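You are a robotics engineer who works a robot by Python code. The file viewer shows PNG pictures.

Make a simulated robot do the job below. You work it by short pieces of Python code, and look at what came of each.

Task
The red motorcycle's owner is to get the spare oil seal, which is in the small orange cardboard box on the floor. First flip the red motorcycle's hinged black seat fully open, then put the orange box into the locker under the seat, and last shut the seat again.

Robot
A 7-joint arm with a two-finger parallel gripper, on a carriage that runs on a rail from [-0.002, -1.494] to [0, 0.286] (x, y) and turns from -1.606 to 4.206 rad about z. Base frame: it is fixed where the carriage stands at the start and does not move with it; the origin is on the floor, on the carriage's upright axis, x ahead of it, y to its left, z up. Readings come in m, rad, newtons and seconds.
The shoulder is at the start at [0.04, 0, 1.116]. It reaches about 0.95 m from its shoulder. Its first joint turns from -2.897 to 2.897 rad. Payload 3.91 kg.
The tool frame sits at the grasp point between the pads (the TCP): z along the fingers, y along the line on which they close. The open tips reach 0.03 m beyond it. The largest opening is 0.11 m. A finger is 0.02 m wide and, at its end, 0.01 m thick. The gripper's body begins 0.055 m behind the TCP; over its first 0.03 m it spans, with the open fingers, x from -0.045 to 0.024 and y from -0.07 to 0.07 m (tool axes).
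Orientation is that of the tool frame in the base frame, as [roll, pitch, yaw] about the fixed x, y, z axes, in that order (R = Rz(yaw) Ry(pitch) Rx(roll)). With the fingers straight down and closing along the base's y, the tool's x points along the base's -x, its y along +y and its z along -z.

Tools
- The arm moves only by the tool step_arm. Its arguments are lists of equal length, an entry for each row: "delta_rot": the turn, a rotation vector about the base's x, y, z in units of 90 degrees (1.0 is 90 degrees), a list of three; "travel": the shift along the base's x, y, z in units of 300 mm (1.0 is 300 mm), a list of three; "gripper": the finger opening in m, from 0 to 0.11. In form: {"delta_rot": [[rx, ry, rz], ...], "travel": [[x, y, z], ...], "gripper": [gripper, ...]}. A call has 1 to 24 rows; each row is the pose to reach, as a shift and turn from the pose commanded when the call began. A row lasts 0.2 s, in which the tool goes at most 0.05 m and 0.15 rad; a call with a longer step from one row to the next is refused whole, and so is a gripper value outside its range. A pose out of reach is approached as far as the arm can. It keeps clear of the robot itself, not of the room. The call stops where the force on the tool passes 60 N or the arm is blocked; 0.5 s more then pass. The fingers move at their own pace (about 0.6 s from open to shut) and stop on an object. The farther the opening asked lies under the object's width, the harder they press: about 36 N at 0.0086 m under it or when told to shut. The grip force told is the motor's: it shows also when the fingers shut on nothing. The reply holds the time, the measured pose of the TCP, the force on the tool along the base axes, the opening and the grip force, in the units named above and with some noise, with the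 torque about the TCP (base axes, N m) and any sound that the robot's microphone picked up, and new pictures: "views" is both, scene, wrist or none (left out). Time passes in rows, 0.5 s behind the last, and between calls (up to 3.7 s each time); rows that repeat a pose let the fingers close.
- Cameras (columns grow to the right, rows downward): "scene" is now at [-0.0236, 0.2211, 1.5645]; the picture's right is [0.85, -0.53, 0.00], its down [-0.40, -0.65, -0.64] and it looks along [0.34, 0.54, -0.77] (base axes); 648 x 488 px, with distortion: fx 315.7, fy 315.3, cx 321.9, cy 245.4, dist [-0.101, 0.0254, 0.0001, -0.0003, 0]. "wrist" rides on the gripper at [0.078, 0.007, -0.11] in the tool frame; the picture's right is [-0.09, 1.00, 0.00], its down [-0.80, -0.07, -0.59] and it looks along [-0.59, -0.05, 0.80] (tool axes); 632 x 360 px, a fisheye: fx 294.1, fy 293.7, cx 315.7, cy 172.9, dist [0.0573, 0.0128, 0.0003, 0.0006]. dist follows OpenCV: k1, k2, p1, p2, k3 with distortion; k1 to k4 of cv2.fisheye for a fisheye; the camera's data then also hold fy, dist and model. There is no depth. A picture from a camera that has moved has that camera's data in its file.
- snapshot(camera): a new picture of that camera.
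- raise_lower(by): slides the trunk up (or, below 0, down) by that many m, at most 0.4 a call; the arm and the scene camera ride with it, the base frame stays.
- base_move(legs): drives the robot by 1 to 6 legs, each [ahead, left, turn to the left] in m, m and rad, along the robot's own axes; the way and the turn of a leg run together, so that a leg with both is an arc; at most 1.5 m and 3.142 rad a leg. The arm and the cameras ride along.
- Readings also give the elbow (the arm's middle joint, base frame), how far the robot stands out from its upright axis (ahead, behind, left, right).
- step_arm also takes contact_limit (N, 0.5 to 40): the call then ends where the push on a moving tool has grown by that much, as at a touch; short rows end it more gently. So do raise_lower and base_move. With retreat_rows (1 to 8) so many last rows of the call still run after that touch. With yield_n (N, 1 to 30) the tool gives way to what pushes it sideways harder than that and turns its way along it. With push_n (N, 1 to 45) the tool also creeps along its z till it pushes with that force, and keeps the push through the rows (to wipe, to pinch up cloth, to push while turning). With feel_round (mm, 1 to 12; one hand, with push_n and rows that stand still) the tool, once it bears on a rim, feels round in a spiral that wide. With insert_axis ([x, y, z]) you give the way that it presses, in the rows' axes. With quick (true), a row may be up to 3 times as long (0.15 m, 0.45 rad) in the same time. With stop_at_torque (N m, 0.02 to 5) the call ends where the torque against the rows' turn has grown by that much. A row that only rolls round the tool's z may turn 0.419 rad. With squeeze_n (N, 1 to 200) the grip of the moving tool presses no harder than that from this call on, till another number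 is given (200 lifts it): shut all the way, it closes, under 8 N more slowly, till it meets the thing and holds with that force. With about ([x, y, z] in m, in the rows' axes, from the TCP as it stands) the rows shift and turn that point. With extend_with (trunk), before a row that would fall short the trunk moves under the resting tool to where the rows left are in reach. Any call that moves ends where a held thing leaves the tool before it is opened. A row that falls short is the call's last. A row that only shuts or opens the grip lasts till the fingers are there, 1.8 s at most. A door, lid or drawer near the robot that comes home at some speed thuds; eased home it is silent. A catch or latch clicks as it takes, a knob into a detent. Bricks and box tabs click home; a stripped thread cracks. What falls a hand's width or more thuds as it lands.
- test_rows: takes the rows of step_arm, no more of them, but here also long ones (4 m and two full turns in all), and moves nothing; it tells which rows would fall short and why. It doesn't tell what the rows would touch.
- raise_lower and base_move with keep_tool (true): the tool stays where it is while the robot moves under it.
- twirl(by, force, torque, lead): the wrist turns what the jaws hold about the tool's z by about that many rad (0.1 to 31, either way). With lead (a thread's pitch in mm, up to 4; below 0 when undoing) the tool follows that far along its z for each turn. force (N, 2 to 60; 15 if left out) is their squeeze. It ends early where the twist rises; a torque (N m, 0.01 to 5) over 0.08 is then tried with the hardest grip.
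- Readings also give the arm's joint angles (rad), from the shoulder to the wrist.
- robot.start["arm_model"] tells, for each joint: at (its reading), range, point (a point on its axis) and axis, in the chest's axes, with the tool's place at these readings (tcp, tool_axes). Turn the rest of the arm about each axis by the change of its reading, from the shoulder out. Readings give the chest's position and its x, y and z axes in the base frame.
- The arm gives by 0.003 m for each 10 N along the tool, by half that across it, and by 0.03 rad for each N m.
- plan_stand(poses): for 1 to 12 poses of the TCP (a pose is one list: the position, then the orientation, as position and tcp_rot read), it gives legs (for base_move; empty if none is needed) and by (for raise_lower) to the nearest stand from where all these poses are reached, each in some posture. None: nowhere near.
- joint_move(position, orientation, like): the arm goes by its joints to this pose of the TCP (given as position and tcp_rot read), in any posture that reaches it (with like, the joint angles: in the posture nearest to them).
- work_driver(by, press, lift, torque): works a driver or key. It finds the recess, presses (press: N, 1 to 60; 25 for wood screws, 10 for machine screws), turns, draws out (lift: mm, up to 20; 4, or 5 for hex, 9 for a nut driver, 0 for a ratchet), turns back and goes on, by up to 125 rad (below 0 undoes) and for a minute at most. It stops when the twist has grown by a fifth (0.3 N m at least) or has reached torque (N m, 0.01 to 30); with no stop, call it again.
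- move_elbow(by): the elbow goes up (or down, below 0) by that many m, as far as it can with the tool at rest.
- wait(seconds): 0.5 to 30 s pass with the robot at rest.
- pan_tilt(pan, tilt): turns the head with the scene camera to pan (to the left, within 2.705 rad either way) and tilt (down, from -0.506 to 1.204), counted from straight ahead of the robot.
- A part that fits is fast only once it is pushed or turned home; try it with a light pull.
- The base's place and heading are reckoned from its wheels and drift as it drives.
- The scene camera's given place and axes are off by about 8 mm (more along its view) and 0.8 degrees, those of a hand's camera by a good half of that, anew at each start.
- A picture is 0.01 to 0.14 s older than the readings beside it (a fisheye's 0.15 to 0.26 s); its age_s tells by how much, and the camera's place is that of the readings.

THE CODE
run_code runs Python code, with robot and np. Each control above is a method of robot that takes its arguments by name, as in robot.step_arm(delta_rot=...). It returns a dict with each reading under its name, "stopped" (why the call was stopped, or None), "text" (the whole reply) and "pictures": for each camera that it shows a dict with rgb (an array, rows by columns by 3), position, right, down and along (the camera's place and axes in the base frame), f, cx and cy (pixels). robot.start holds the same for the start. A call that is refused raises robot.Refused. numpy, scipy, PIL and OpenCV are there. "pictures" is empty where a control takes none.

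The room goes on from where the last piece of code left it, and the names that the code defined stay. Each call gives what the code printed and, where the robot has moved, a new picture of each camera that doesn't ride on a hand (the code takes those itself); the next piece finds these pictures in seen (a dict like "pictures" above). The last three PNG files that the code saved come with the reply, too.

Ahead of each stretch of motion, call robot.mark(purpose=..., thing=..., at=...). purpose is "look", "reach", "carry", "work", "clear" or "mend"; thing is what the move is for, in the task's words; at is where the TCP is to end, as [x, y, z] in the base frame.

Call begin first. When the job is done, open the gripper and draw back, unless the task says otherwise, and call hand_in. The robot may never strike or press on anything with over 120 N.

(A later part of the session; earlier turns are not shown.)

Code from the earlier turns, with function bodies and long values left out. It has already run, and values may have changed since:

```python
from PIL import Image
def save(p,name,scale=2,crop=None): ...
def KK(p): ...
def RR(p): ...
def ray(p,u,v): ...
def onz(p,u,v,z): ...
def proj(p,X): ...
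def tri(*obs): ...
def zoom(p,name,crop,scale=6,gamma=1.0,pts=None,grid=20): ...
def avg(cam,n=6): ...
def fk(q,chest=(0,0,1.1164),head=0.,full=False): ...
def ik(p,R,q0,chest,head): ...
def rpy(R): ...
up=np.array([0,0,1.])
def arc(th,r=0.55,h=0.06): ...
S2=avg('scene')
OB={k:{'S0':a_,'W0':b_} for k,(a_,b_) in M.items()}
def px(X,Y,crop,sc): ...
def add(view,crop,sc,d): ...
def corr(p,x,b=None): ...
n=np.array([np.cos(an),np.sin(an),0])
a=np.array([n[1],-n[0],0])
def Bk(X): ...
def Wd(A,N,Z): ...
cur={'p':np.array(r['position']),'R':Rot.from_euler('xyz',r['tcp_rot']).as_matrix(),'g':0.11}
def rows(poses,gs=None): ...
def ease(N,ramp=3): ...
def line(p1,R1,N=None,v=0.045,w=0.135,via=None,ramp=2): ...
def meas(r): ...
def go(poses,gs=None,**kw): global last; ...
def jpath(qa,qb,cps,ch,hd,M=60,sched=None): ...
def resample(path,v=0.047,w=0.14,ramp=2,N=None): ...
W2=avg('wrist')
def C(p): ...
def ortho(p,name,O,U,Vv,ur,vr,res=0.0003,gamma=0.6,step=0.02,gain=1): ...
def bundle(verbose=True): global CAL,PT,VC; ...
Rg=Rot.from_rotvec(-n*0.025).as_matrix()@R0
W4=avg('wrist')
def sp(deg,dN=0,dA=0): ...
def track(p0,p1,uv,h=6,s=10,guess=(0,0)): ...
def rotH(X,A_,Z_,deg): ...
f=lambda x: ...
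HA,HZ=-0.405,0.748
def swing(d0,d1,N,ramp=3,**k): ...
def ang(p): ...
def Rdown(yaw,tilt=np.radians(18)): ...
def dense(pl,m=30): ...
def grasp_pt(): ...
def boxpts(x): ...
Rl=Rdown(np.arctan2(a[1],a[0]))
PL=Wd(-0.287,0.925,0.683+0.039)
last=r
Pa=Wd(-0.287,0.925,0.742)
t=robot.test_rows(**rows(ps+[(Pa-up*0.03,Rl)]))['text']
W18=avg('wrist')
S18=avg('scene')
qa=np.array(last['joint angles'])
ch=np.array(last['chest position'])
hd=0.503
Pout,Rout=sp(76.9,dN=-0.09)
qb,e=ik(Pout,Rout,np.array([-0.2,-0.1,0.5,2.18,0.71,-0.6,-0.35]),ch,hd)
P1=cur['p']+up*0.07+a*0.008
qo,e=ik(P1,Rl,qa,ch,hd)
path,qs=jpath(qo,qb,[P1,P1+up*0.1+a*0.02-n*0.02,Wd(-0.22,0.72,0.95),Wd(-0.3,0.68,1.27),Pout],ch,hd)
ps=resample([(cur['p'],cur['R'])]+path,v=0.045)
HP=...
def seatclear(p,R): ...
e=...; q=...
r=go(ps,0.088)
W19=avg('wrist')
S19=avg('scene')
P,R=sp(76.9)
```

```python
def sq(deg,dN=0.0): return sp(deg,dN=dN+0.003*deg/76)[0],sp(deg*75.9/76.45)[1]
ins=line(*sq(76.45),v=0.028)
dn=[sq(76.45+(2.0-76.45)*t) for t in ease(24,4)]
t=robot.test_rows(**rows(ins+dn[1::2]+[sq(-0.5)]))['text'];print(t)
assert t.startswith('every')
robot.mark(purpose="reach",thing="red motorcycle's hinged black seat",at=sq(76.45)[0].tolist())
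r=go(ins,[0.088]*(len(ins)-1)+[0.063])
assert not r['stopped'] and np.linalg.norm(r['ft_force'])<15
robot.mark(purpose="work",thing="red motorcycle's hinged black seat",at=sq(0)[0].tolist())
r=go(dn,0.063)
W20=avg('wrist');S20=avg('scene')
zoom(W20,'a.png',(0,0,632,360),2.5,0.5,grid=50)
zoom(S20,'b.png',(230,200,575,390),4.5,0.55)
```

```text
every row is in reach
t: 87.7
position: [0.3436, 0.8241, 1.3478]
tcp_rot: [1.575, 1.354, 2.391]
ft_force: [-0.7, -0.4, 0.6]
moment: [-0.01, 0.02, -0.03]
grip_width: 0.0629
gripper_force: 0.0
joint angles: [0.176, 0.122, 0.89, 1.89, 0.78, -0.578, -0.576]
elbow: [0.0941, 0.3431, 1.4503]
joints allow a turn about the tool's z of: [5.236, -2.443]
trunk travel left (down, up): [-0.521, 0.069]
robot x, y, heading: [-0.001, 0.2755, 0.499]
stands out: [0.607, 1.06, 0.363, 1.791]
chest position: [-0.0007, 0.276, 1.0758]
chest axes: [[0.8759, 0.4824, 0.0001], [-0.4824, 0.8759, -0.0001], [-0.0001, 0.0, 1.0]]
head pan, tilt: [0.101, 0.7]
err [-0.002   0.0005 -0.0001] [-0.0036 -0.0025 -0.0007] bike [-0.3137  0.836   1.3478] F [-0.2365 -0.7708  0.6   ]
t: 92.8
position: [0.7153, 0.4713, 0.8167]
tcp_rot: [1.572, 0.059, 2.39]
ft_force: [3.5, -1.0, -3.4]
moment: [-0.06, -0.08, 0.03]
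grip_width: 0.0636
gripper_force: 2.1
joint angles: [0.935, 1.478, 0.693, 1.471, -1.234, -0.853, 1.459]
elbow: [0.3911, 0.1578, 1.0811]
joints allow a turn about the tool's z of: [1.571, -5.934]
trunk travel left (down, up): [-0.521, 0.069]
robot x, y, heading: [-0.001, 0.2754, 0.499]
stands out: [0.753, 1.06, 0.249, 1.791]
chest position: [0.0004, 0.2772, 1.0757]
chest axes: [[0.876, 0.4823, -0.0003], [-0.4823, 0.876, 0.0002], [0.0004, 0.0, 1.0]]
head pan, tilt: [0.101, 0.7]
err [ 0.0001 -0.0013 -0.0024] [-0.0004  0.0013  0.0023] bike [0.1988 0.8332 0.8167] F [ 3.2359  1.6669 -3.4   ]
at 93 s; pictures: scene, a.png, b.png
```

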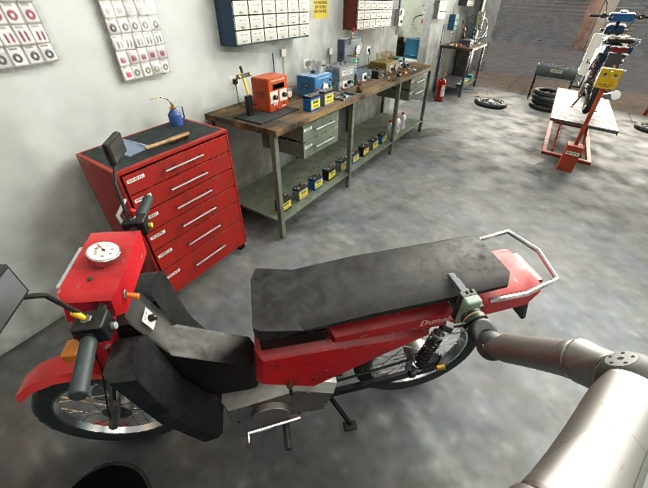

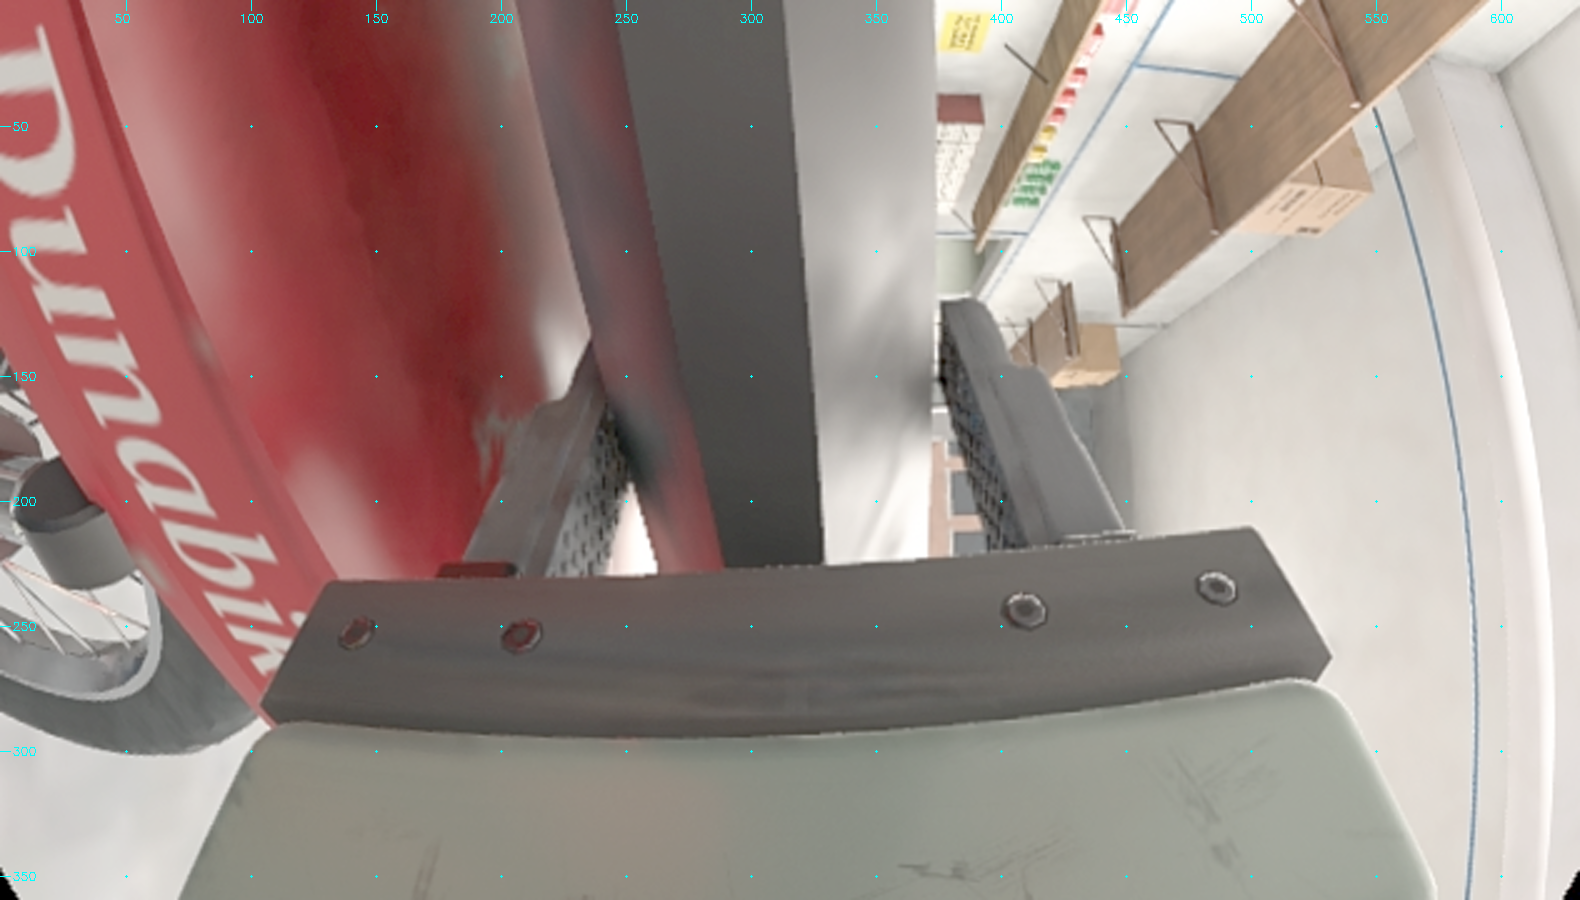

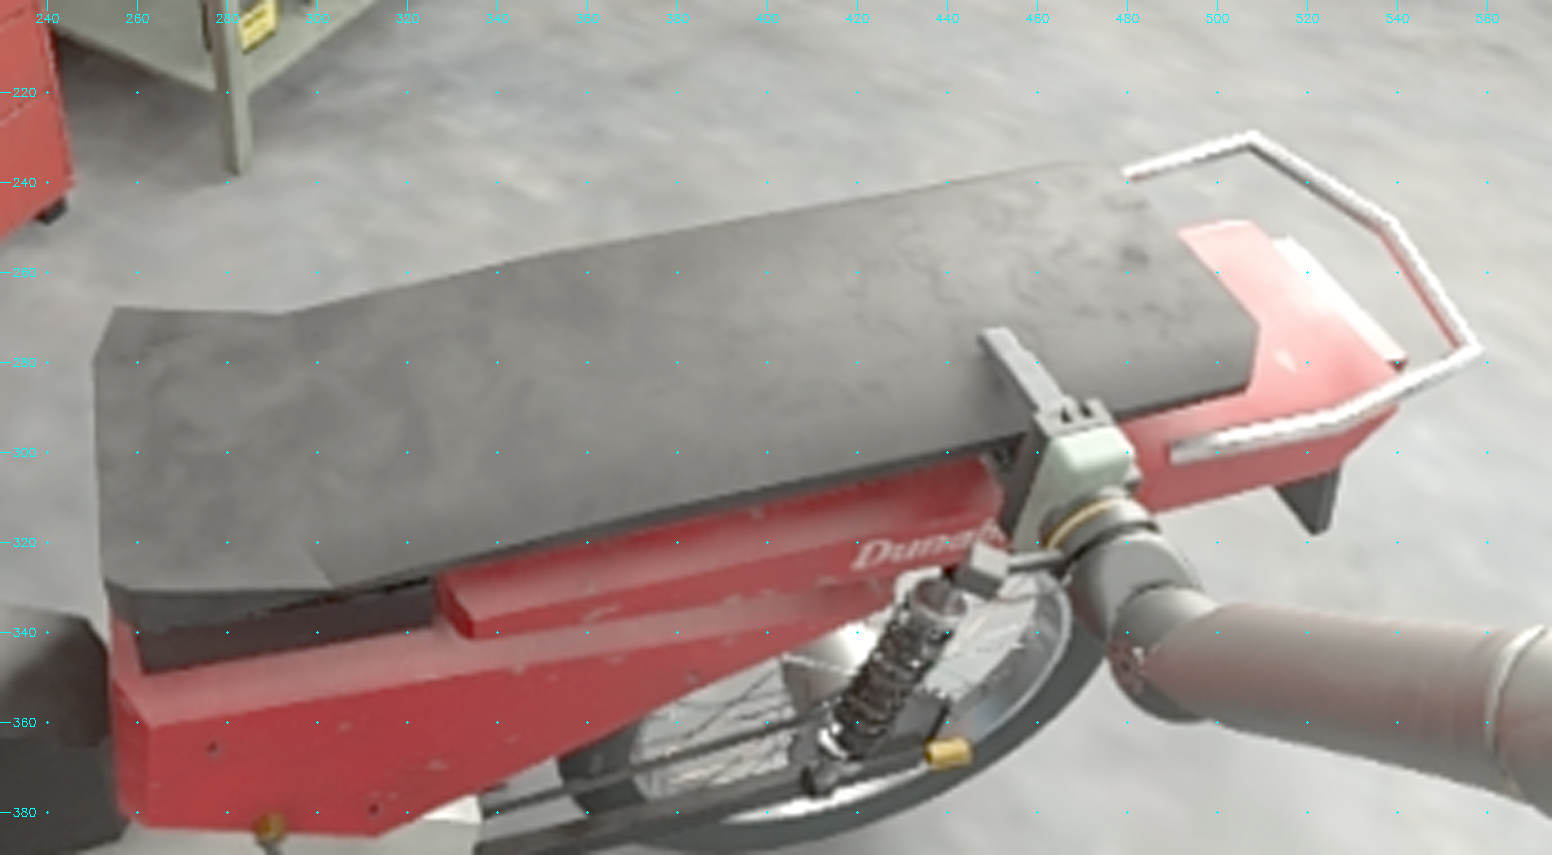

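```python
robot.mark(purpose="work",thing="red motorcycle's hinged black seat",at=sq(-0.3)[0].tolist())
r=go([(sq(t)[0],sq(max(t,0))[1]) for t in (1.55,1.1,0.7,0.35,0.05,-0.2,-0.45,-0.7)],0.063,contact_limit=13)
W21=avg('wrist');S21=avg('scene')
zoom(W21,'a.png',(0,0,632,360),2.5,0.5,grid=50)
ims=[ortho(C(v),'t.png',n*0.81,a,up,(0.125,0.25),(0.69,0.85),0.0002,0.45,step=0.01) for v in (W4,W21)]
Image.fromarray(np.hstack(ims)).save('t.png')
```

```text
t: 94.7
position: [0.7175, 0.4709, 0.7926]
tcp_rot: [1.564, 0.028, 2.389]
ft_force: [1.7, 0.9, 8.5]
moment: [0.05, 0.15, -0.05]
grip_width: 0.0638
gripper_force: 4.5
joint angles: [0.922, 1.534, 0.677, 1.41, -1.267, -0.876, 1.508]
elbow: [0.3927, 0.1633, 1.0612]
joints allow a turn about the tool's z of: [1.571, -5.76]
trunk travel left (down, up): [-0.521, 0.069]
robot x, y, heading: [-0.001, 0.2755, 0.499]
stands out: [0.754, 1.06, 0.249, 1.791]
chest position: [-0.0007, 0.2762, 1.0758]
chest axes: [[0.8759, 0.4825, 0.0004], [-0.4825, 0.8759, -0.0001], [-0.0004, -0.0001, 1.0]]
head pan, tilt: [0.101, 0.7]
heard: click
err [0.0004 0.0003 0.002 ] [ 0.0029 -0.0068  0.0016] bike [0.2007 0.8344 0.7926] F [0.6232 1.8198 8.5   ]
at 95 s; pictures: scene, a.png, t.png
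```

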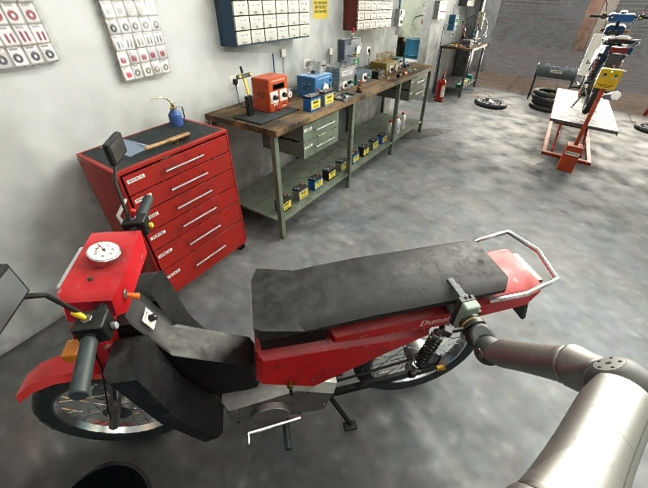

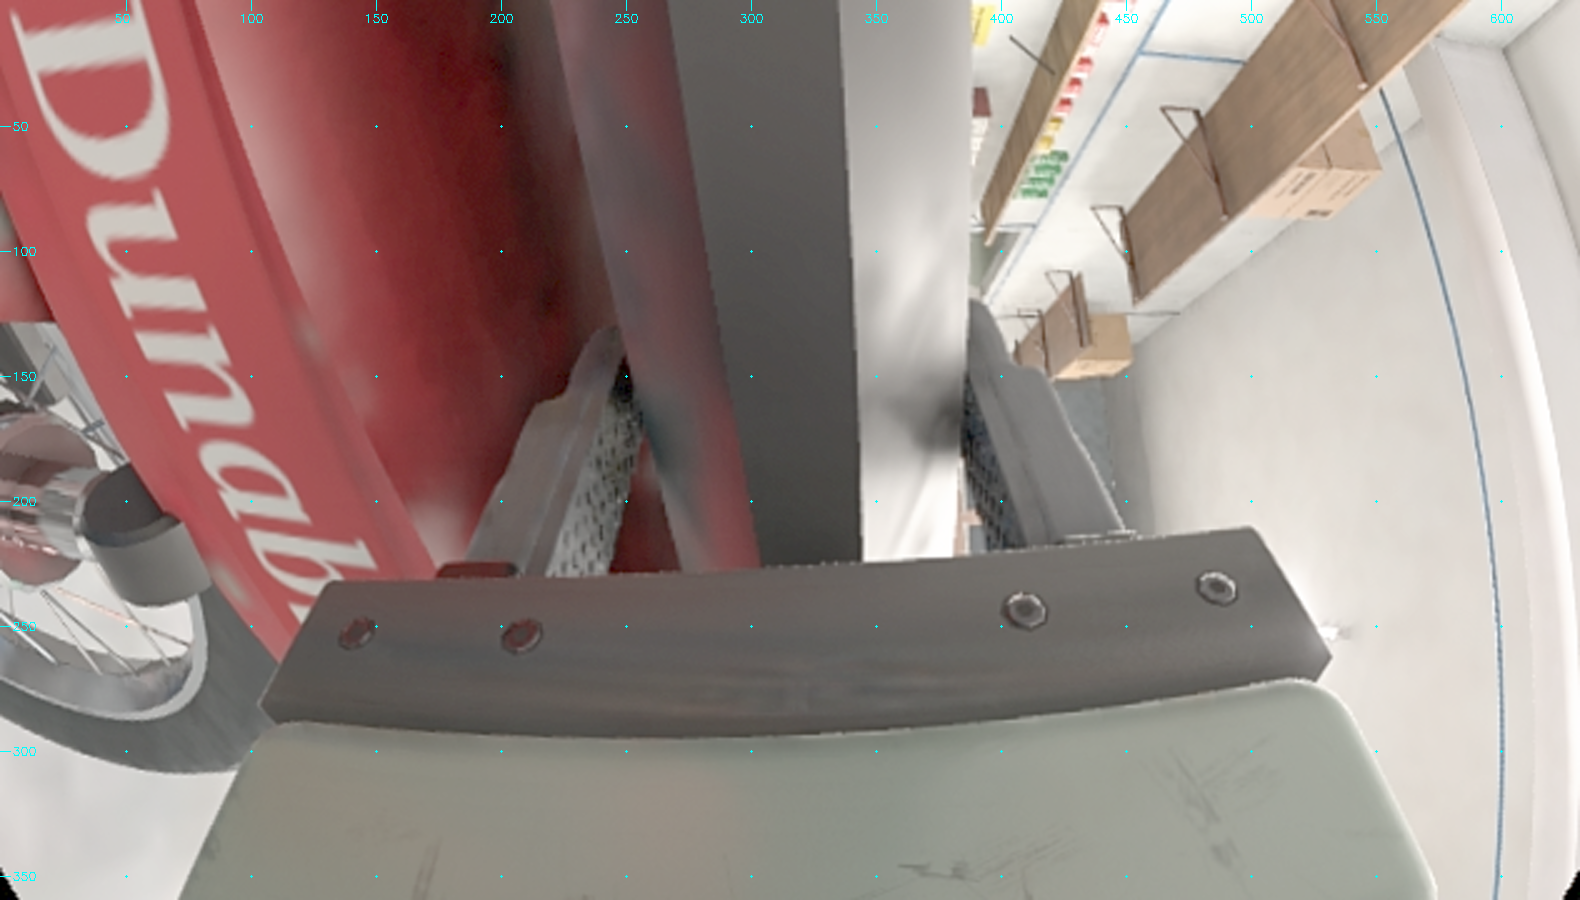

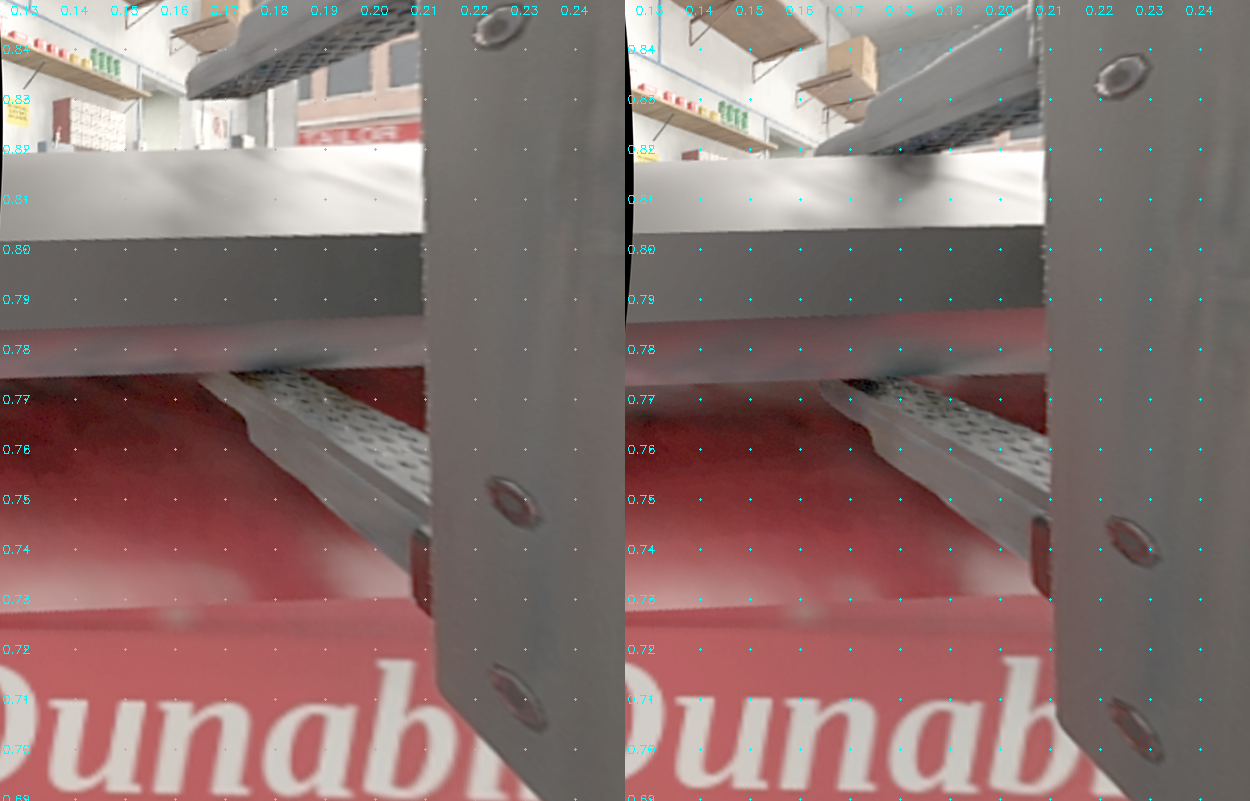

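```python
Pe=Wd(0.2,0.64,0.83)
robot.mark(purpose="clear",thing="red motorcycle's hinged black seat",at=Pe.tolist())
NZ=[(0.834,0.795),(0.833,0.797),(0.824,0.7975),(0.805,0.7975),(0.778,0.798),(0.745,0.801),(0.71,0.809),(0.678,0.819),(0.653,0.826),(0.64,0.83)]
r=go([(Wd(0.2,N_,Z_),Rg) for N_,Z_ in NZ],[0.07]*6+[0.11]*4)
W22=avg('wrist');S22=avg('scene')
ims=[ortho(C(v),'t.png',n*0.812,a,up,(0.12,0.38),(0.68,0.86),0.00035,0.5) for v in (W2,W22)]
Image.fromarray(np.hstack(ims)).save('t.png')
ks=['seat rear near top','seat rear near bottom','seat dot','seat front far top','tail spot','rail corner','brass','stand']
zoom(S22,'b.png',(0,120,600,470),2.7,0.7,grid=50,pts=proj(C(S22),[PT[k] for k in ks]))
for k in ks:
    if k!='stand': print(k,track(S2,S22,OB[k]['S2'],5,4,proj(C(S22),PT[k])[0]-OB[k]['S2'])[0]-proj(C(S22),PT[k])[0])
```

```text
t: 97.1
position: [0.5837, 0.3282, 0.8292]
tcp_rot: [1.573, 0.025, 2.384]
ft_force: [0.2, -0.1, 0.4]
moment: [-0.02, 0.01, 0.0]
grip_width: 0.1099
gripper_force: 0.1
joint angles: [1.288, 1.314, 0.555, 1.908, -1.4, -1.045, 1.429]
elbow: [0.3132, 0.0438, 1.14]
joints allow a turn about the tool's z of: [1.571, -4.538]
trunk travel left (down, up): [-0.521, 0.069]
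robot x, y, heading: [-0.001, 0.2755, 0.499]
stands out: [0.568, 1.06, 0.249, 1.791]
chest position: [-0.0002, 0.277, 1.0752]
chest axes: [[0.8759, 0.4824, 0.0], [-0.4824, 0.8759, 0.0], [0.0, 0.0, 1.0]]
head pan, tilt: [0.101, 0.7]
err [-0.0002 -0.0014 -0.0008] [-0.0016  0.0015 -0.0037] bike [0.2008 0.6388 0.8292] F [0.2142 0.064  0.4   ]
seat rear near top [0.4492 0.1798]
seat rear near bottom [0.4562 0.1506]
seat dot [ 0.4453 -0.264 ]
seat front far top [ 0.2455 -0.0197]
tail spot [ 0.5512 -0.326 ]
rail corner [ 0.3378 -0.8634]
brass [ 0.2527 -0.5226]
at 97 s; pictures: scene, t.png, b.png
```

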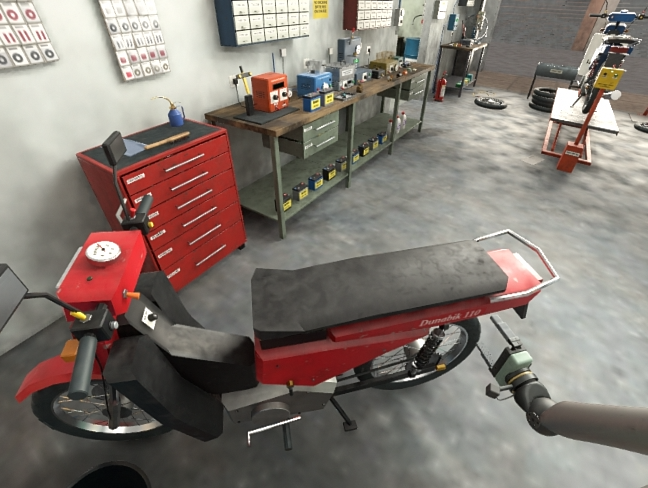

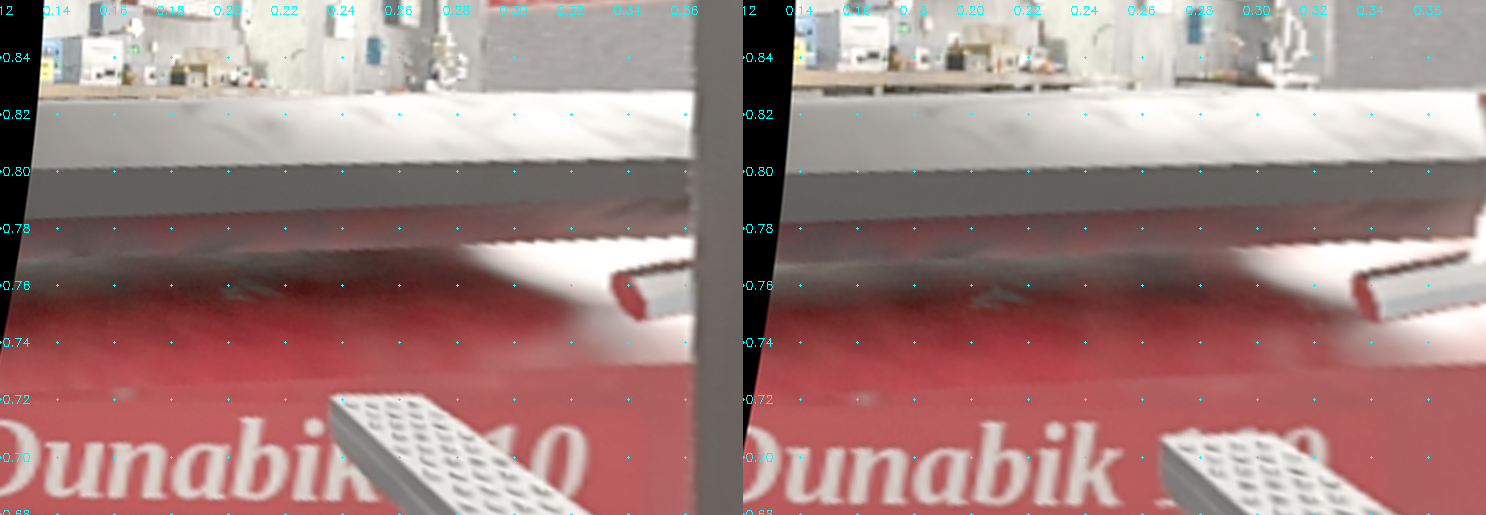

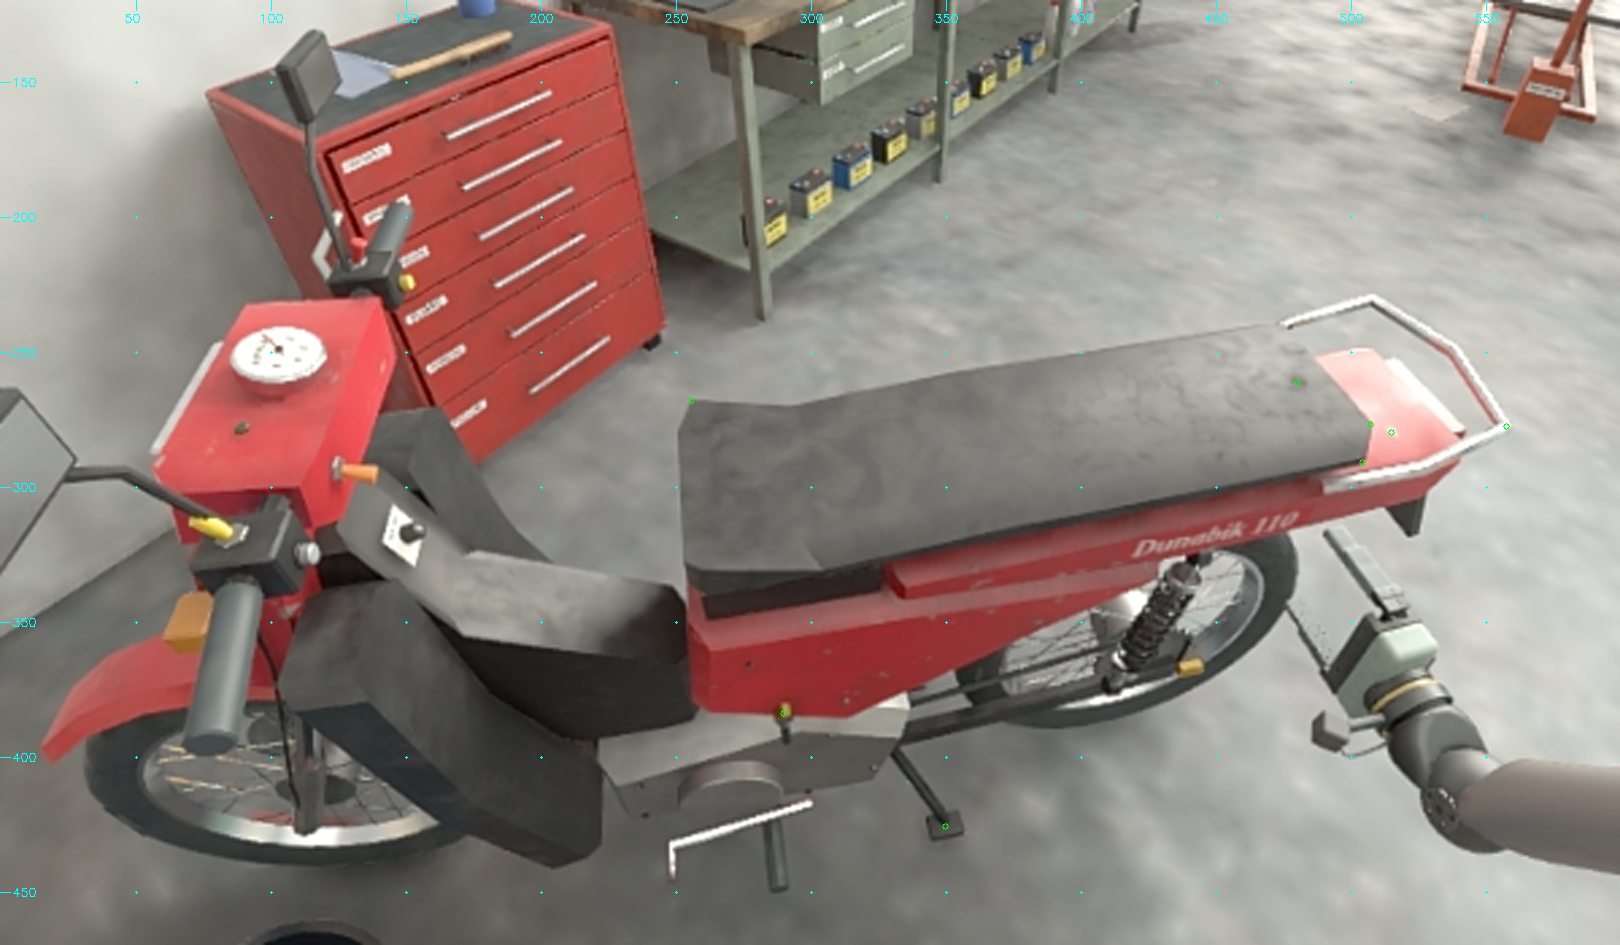

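Request:
hand_in()

```text
Handed in.
```

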